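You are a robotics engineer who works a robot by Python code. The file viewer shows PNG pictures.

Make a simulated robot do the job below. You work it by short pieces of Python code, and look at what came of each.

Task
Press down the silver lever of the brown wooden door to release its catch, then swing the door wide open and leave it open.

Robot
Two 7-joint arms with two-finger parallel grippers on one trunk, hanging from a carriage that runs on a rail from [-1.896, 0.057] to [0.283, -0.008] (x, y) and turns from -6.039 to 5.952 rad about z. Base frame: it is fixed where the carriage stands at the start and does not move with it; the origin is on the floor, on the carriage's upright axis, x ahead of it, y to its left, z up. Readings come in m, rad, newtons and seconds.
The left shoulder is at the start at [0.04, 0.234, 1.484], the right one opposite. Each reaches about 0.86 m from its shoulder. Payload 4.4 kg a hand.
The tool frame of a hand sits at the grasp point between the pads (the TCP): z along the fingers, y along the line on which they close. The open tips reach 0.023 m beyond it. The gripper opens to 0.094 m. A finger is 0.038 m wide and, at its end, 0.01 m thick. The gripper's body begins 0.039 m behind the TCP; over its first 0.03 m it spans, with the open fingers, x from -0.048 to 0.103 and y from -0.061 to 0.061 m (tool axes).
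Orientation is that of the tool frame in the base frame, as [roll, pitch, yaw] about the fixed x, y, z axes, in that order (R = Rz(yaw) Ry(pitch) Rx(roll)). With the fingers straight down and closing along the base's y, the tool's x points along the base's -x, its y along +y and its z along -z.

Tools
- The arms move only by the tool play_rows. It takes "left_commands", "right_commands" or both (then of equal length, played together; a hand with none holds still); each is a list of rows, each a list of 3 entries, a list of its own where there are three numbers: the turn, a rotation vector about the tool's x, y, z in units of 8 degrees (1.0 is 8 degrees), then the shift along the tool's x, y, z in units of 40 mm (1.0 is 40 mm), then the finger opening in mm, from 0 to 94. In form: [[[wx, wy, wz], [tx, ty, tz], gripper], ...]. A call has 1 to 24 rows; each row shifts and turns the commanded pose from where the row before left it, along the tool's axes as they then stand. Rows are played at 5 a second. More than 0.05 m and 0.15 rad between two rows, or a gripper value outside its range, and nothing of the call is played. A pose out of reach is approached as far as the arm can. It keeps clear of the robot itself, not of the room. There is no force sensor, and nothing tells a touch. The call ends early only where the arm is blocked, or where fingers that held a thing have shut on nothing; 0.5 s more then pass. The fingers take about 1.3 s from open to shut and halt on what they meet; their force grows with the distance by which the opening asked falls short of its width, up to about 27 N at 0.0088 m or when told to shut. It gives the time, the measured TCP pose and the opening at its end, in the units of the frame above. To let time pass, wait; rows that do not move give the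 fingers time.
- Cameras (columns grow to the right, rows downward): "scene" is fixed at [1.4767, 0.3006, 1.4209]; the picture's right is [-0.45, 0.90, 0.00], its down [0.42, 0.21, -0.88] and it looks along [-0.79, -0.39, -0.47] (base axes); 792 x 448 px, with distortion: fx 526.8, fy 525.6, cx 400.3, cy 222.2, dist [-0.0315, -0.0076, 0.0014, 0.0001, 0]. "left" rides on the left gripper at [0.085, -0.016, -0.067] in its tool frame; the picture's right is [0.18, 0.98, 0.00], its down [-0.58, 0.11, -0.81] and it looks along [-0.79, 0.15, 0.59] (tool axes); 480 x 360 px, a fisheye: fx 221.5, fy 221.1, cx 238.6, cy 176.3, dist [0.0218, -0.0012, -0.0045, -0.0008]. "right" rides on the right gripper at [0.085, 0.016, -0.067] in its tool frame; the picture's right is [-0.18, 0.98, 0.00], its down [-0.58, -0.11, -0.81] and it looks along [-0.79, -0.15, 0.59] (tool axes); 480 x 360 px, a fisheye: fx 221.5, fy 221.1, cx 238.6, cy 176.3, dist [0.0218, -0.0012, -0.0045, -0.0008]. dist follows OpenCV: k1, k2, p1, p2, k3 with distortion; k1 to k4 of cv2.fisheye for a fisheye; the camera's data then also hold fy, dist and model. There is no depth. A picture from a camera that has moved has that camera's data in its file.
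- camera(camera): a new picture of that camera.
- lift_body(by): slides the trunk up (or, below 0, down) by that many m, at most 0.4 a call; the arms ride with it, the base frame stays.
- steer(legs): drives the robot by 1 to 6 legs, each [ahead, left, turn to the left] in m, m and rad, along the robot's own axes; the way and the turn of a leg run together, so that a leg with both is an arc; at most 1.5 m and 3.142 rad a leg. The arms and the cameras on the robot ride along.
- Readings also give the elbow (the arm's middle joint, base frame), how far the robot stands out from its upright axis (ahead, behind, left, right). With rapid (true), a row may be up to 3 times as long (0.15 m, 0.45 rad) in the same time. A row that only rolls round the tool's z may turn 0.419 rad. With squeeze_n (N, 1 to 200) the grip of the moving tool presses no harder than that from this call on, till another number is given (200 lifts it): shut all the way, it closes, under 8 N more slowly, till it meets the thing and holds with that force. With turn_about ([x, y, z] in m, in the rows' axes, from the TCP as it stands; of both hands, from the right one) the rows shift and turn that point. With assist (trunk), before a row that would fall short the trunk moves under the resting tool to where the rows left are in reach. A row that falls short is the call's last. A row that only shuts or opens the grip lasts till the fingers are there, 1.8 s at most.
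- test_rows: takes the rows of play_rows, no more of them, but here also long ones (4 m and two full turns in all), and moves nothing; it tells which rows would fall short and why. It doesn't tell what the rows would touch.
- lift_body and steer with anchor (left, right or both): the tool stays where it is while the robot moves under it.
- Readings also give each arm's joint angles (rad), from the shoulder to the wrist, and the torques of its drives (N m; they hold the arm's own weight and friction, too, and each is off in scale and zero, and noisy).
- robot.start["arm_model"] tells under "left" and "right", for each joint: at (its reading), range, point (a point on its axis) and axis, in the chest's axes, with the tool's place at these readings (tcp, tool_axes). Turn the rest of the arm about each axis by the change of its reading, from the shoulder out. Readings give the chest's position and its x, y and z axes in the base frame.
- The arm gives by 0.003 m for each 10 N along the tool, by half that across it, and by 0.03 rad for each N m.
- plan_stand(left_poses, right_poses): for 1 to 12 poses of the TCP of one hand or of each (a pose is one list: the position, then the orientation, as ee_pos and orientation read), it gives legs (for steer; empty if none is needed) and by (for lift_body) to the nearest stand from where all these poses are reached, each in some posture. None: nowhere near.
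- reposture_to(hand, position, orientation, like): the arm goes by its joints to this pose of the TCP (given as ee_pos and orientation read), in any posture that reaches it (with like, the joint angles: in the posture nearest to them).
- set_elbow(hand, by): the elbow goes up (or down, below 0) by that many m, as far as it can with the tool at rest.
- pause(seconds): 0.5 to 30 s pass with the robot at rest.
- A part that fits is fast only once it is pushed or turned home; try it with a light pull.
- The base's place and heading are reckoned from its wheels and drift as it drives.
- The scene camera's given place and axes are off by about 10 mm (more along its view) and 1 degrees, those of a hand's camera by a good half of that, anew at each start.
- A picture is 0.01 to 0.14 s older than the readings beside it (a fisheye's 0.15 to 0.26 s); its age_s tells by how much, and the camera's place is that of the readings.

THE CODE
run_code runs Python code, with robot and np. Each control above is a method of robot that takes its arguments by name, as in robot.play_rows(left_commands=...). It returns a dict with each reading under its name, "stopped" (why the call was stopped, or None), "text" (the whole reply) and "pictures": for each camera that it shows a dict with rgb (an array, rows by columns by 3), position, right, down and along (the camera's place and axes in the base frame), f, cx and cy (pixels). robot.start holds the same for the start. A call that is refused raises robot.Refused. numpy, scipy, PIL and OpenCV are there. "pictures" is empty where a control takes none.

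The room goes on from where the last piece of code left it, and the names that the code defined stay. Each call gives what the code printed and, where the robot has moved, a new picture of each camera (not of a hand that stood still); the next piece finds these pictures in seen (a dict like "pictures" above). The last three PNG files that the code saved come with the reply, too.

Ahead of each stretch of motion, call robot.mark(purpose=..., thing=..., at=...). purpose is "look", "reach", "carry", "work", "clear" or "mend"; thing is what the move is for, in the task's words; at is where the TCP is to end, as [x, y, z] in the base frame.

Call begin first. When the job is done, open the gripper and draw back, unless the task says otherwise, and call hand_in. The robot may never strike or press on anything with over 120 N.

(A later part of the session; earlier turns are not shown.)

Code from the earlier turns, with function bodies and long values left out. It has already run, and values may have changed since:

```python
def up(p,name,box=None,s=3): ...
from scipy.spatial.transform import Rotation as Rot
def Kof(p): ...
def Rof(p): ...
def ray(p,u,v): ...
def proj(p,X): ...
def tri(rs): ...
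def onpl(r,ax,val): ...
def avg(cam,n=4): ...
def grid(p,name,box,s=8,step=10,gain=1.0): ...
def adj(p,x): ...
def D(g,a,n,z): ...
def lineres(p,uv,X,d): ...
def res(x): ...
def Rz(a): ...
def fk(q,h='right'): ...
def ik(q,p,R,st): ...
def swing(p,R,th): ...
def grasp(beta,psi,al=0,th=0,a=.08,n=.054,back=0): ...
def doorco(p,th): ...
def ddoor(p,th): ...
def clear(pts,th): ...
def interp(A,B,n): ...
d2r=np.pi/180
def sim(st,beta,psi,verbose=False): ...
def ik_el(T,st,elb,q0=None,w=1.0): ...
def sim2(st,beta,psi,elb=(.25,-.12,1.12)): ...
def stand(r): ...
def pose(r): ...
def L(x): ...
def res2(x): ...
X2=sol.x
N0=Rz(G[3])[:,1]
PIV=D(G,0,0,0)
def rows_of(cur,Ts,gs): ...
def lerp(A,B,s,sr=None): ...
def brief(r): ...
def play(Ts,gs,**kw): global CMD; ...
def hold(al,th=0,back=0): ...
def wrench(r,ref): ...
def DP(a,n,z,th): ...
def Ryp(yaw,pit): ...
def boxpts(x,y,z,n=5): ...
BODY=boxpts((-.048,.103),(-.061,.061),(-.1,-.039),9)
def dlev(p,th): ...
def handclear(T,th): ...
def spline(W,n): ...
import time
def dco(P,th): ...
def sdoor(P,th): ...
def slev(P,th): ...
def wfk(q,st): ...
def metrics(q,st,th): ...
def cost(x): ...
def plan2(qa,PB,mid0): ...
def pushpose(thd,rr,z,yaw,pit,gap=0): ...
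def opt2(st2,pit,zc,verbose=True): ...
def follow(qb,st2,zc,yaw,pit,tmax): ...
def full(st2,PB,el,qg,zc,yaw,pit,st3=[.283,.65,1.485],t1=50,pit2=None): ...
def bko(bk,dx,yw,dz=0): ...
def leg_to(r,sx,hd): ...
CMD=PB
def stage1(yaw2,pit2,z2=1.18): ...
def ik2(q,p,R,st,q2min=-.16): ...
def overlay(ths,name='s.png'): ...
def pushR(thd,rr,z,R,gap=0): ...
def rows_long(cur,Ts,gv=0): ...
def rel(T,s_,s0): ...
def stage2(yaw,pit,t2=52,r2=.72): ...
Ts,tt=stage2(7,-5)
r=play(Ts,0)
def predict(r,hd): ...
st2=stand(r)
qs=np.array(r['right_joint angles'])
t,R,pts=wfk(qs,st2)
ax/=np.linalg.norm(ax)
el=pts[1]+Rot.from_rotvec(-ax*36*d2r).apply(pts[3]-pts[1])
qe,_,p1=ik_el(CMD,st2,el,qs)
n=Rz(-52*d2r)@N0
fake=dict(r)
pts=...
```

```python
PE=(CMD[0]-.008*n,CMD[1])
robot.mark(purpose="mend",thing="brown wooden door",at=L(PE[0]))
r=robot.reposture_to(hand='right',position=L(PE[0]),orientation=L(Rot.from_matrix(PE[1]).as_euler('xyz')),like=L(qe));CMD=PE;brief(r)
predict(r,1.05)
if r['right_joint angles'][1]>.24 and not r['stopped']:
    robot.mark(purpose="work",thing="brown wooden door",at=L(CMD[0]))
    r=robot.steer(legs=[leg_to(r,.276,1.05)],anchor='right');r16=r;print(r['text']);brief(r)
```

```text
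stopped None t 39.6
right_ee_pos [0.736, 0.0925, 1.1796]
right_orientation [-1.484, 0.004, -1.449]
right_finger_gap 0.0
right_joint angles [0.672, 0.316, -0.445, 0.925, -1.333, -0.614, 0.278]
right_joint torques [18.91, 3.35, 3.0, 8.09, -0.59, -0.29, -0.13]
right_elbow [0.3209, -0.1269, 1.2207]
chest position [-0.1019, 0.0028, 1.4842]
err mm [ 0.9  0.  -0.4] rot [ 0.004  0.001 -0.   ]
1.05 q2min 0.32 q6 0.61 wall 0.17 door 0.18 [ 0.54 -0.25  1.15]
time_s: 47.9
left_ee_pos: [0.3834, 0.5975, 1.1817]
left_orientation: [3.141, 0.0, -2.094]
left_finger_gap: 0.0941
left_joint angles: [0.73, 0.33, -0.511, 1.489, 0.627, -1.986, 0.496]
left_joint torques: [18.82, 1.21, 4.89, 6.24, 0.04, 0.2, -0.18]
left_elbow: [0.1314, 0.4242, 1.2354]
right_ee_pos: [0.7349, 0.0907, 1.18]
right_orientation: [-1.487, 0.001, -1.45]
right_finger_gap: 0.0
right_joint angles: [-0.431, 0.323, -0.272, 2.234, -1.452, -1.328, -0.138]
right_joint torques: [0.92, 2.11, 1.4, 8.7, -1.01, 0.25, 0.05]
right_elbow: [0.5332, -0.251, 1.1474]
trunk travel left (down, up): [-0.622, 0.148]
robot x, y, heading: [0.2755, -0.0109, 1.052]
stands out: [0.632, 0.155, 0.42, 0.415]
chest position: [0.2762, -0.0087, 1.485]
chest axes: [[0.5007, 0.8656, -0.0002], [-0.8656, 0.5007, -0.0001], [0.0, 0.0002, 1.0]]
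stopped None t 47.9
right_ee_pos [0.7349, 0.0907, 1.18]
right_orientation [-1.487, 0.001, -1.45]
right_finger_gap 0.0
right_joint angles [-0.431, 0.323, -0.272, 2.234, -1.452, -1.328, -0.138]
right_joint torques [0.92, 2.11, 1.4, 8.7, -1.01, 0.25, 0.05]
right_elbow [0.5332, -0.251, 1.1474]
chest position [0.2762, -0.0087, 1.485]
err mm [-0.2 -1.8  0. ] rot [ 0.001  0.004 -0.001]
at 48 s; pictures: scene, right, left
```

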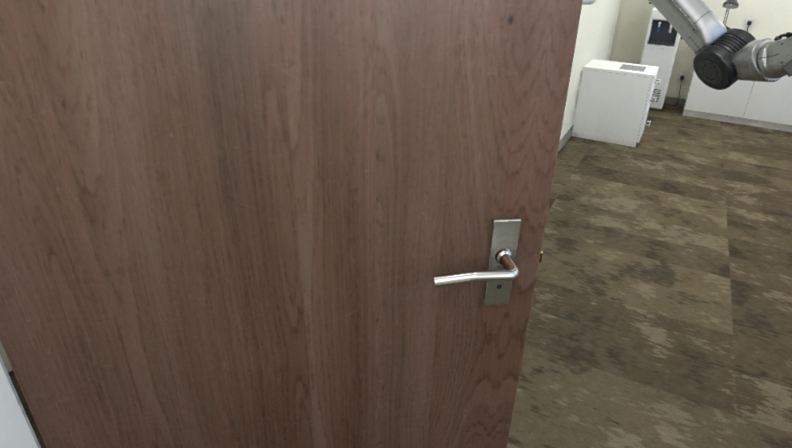

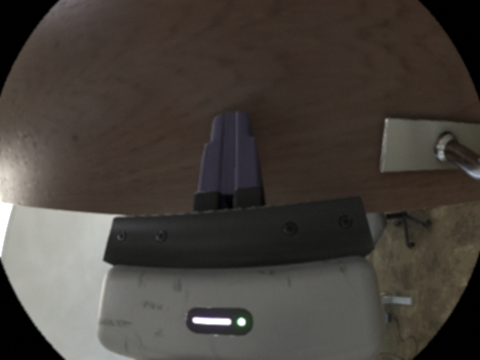

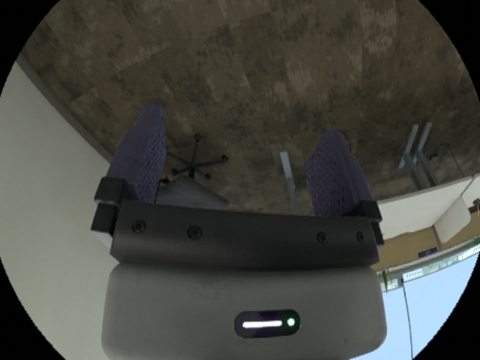

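```python
st3=stand(r)
v=np.array([.4,.6,.9,1.3,1.7,2,2.1,2.1,2.1,2.1,2.1,2.1,2.1,2.1,2,1.9,1.7,1.5,1.3,1.1,.9,.7,.5,.3]);tt=51.4+np.cumsum(v)/v.sum()*(87-51.4)
Ts=[pushpose(t_,np.interp(t_,[52,87],[.72,.71]),1.18,np.interp(t_,[52,87],[7,10]),np.interp(t_,[52,87],[-5,0])) for t_ in tt]
q=np.array(r['right_joint angles']);mm=[]
for T,t_ in zip(Ts,tt): q,e,pts=ik(q,*T,st3);mm.append(np.r_[metrics(q,st3,t_*d2r)[0],sdoor(BODY@T[1].T+T[0],t_*d2r).min()])
print(np.min(mm,0).round(3),q.round(2))
tx=robot.test_rows(right_commands=rows_of(CMD,Ts,0))['text'];print(tx)
if tx.startswith('every') and np.min(mm,0)[3:5].min()>.12:
    robot.mark(purpose="work",thing="brown wooden door",at=L(Ts[-1][0]))
    r=play(Ts,0);r17=r;overlay([85,87,89])
```

```text
[-0.004  0.085  0.405  0.168  0.173  0.033] [ 0.61  0.51 -0.19  0.88 -1.14 -0.69  0.13]
every row is in reach
stopped None t 53.0
right_ee_pos [1.1415, 0.2667, 1.1781]
right_orientation [-1.573, 0.002, -1.394]
right_finger_gap 0.0
right_joint angles [0.609, 0.508, -0.183, 0.878, -1.141, -0.682, 0.124]
right_joint torques [17.24, 6.8, 2.52, 7.88, -0.77, 0.01, -0.02]
right_elbow [0.7595, 0.0064, 1.2325]
chest position [0.2763, -0.0086, 1.4851]
err mm [-0.4 -2.3 -1.9] rot [0.002 0.003 0.002]
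at 53 s; pictures: scene, right, s.png
```

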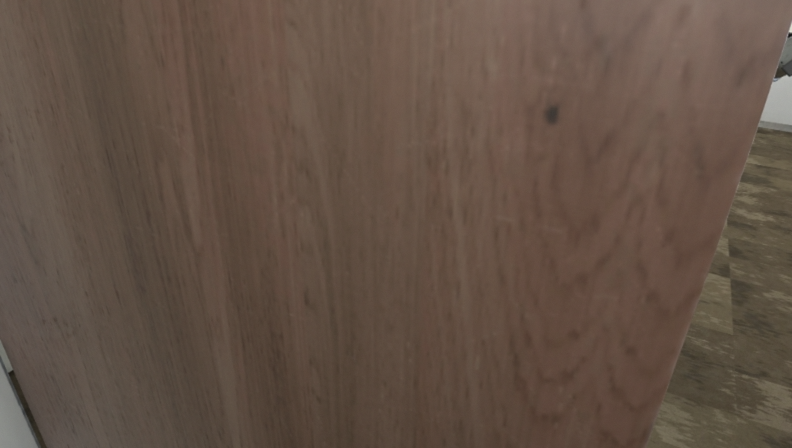

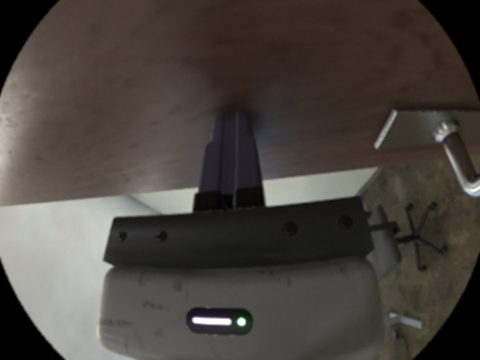

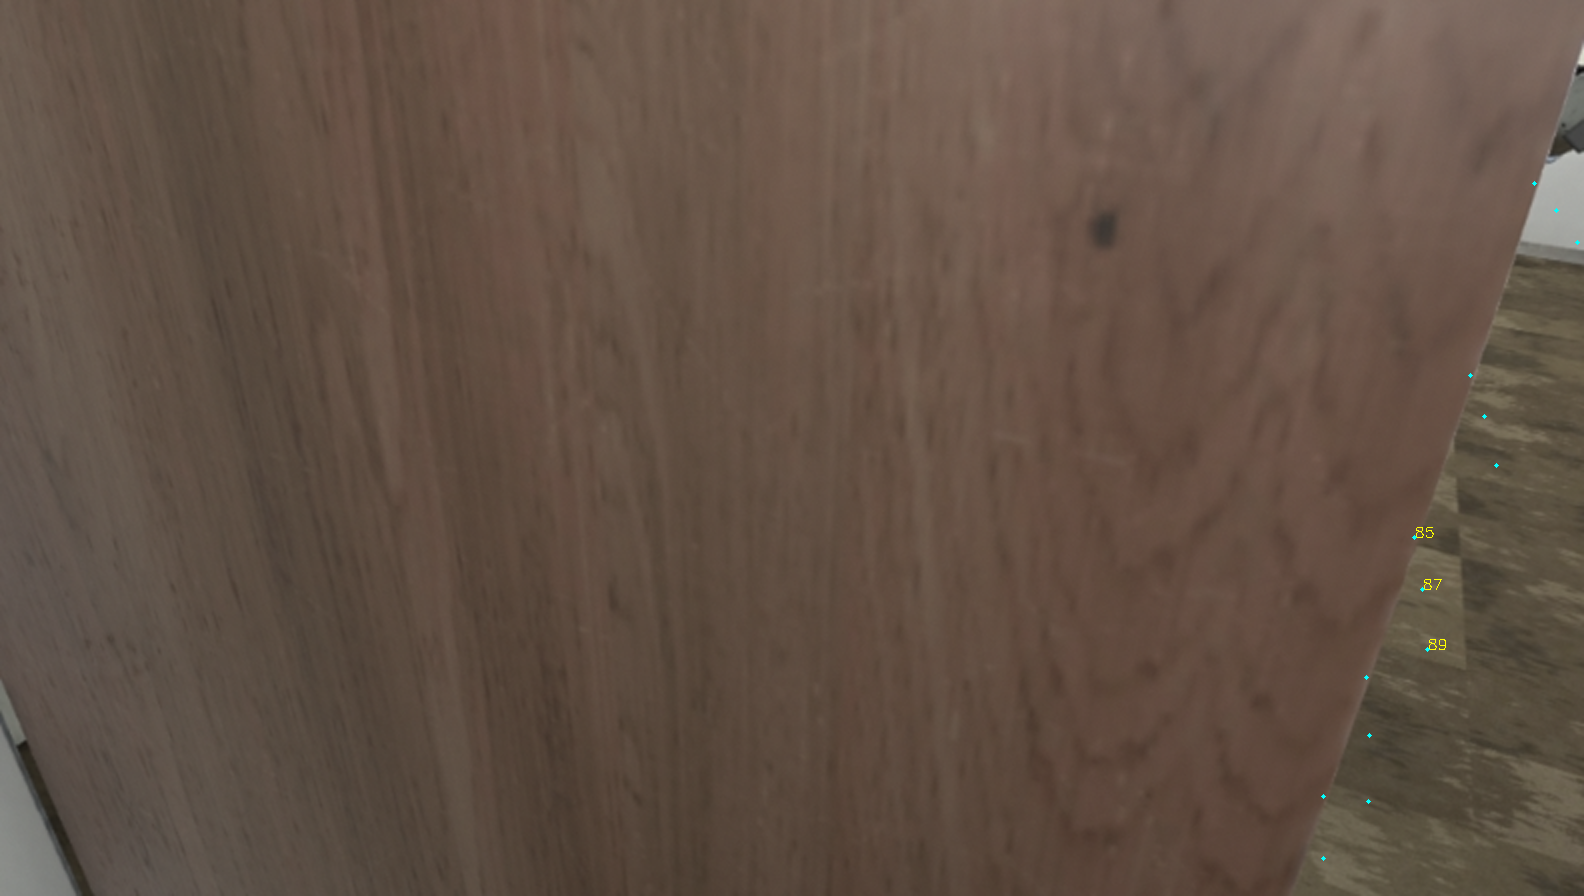

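```python
END=(CMD[0]+np.array([-.2,-.07,0]),CMD[1])
Ts=[lerp(CMD,END,s) for s in [.08,.24,.44,.64,.81,.94,1]]
tx=robot.test_rows(right_commands=rows_of(CMD,Ts,94))['text'];print(tx)
robot.mark(purpose="clear",thing="brown wooden door",at=L(END[0]))
r=play(Ts,[0,94,94,94,94,94,94]);r18=r
time.sleep(2)
overlay([85,87,89])
pr=avg('right',2);p=adj(pr,X2[6:12])
for t_ in [85,87]: print(t_,[proj(p,DP(a,-.046,.059,t_)).round(1) for a in (-.02,.02)])
grid(pr,'r.png',(0,0,480,260),s=3,step=20,gain=1.4)
```

```text
every row is in reach
stopped None t 54.9
right_ee_pos [0.9422, 0.1983, 1.1796]
right_orientation [-1.573, 0.003, -1.393]
right_finger_gap 0.0861
right_joint angles [0.044, 0.457, -0.106, 1.775, -1.0, -1.065, -0.204]
right_joint torques [8.77, 5.86, 3.5, 7.93, -0.89, 0.42, 0.1]
right_elbow [0.6616, -0.1338, 1.1537]
chest position [0.2748, -0.0094, 1.4857]
err mm [ 0.3 -0.7 -0.4] rot [0.003 0.003 0.003]
85 [array([315.3,  71. ]), array([316.6,  46.9])]
87 [array([310.6,  62.2]), array([311.5,  39.6])]
at 55 s; pictures: scene, right, s.png, r.png
```

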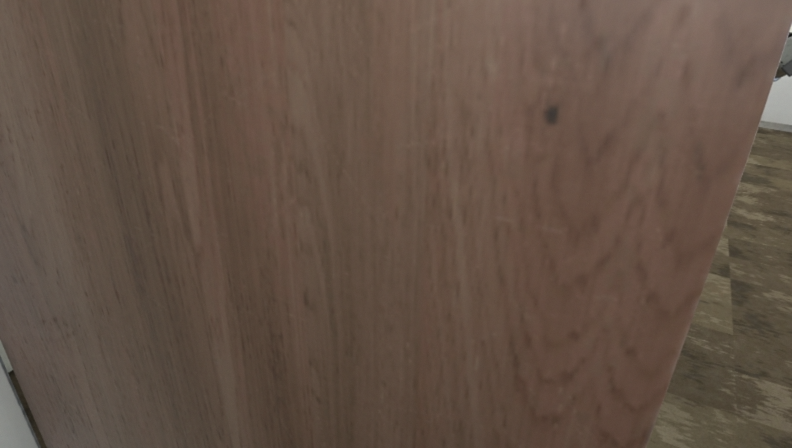

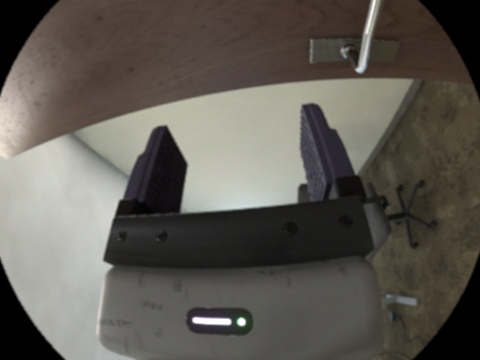

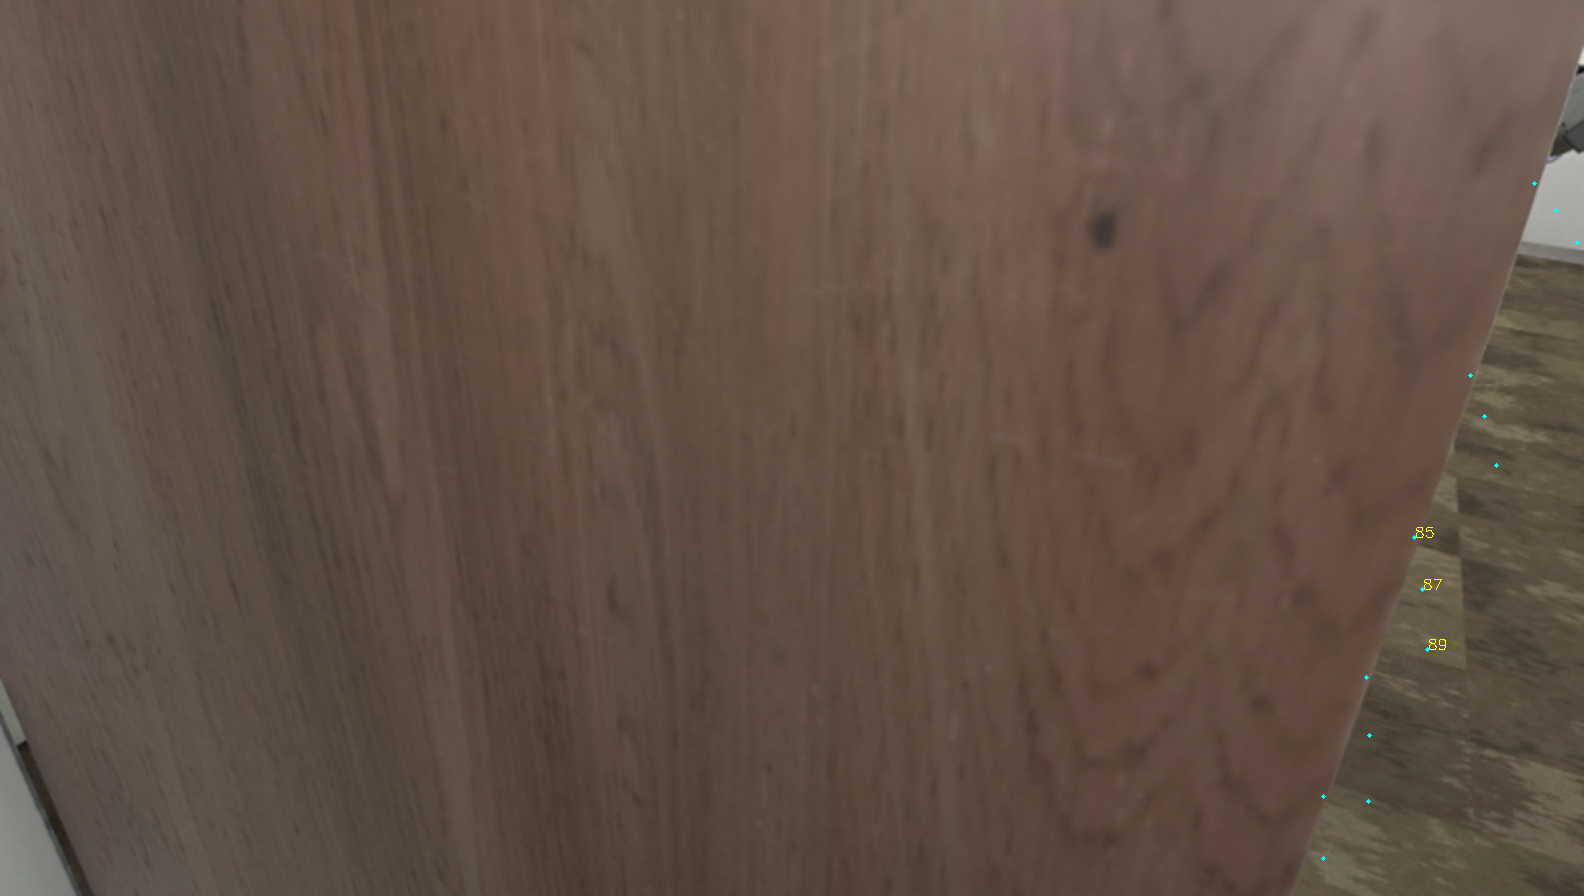

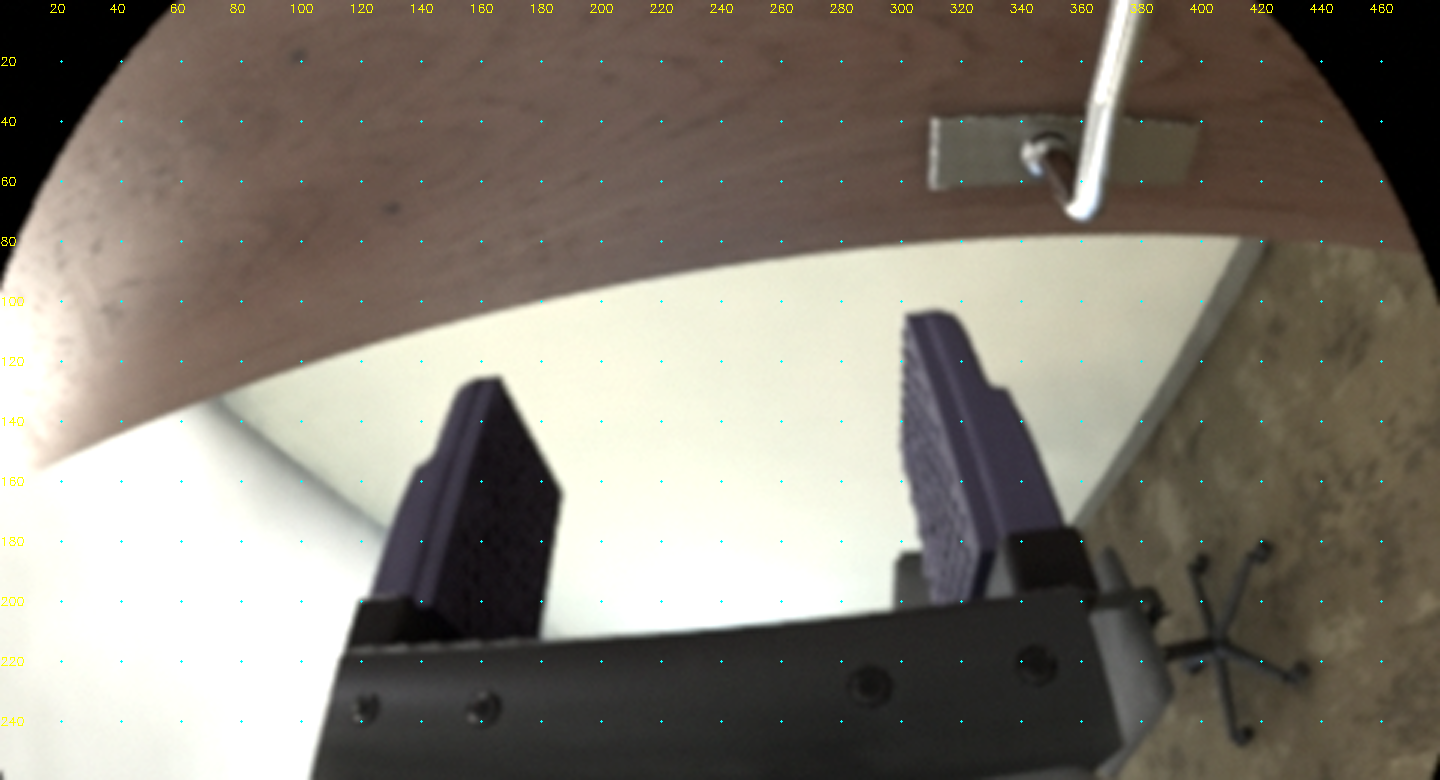

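Request:
hand_in()

```text
Handed in.
```

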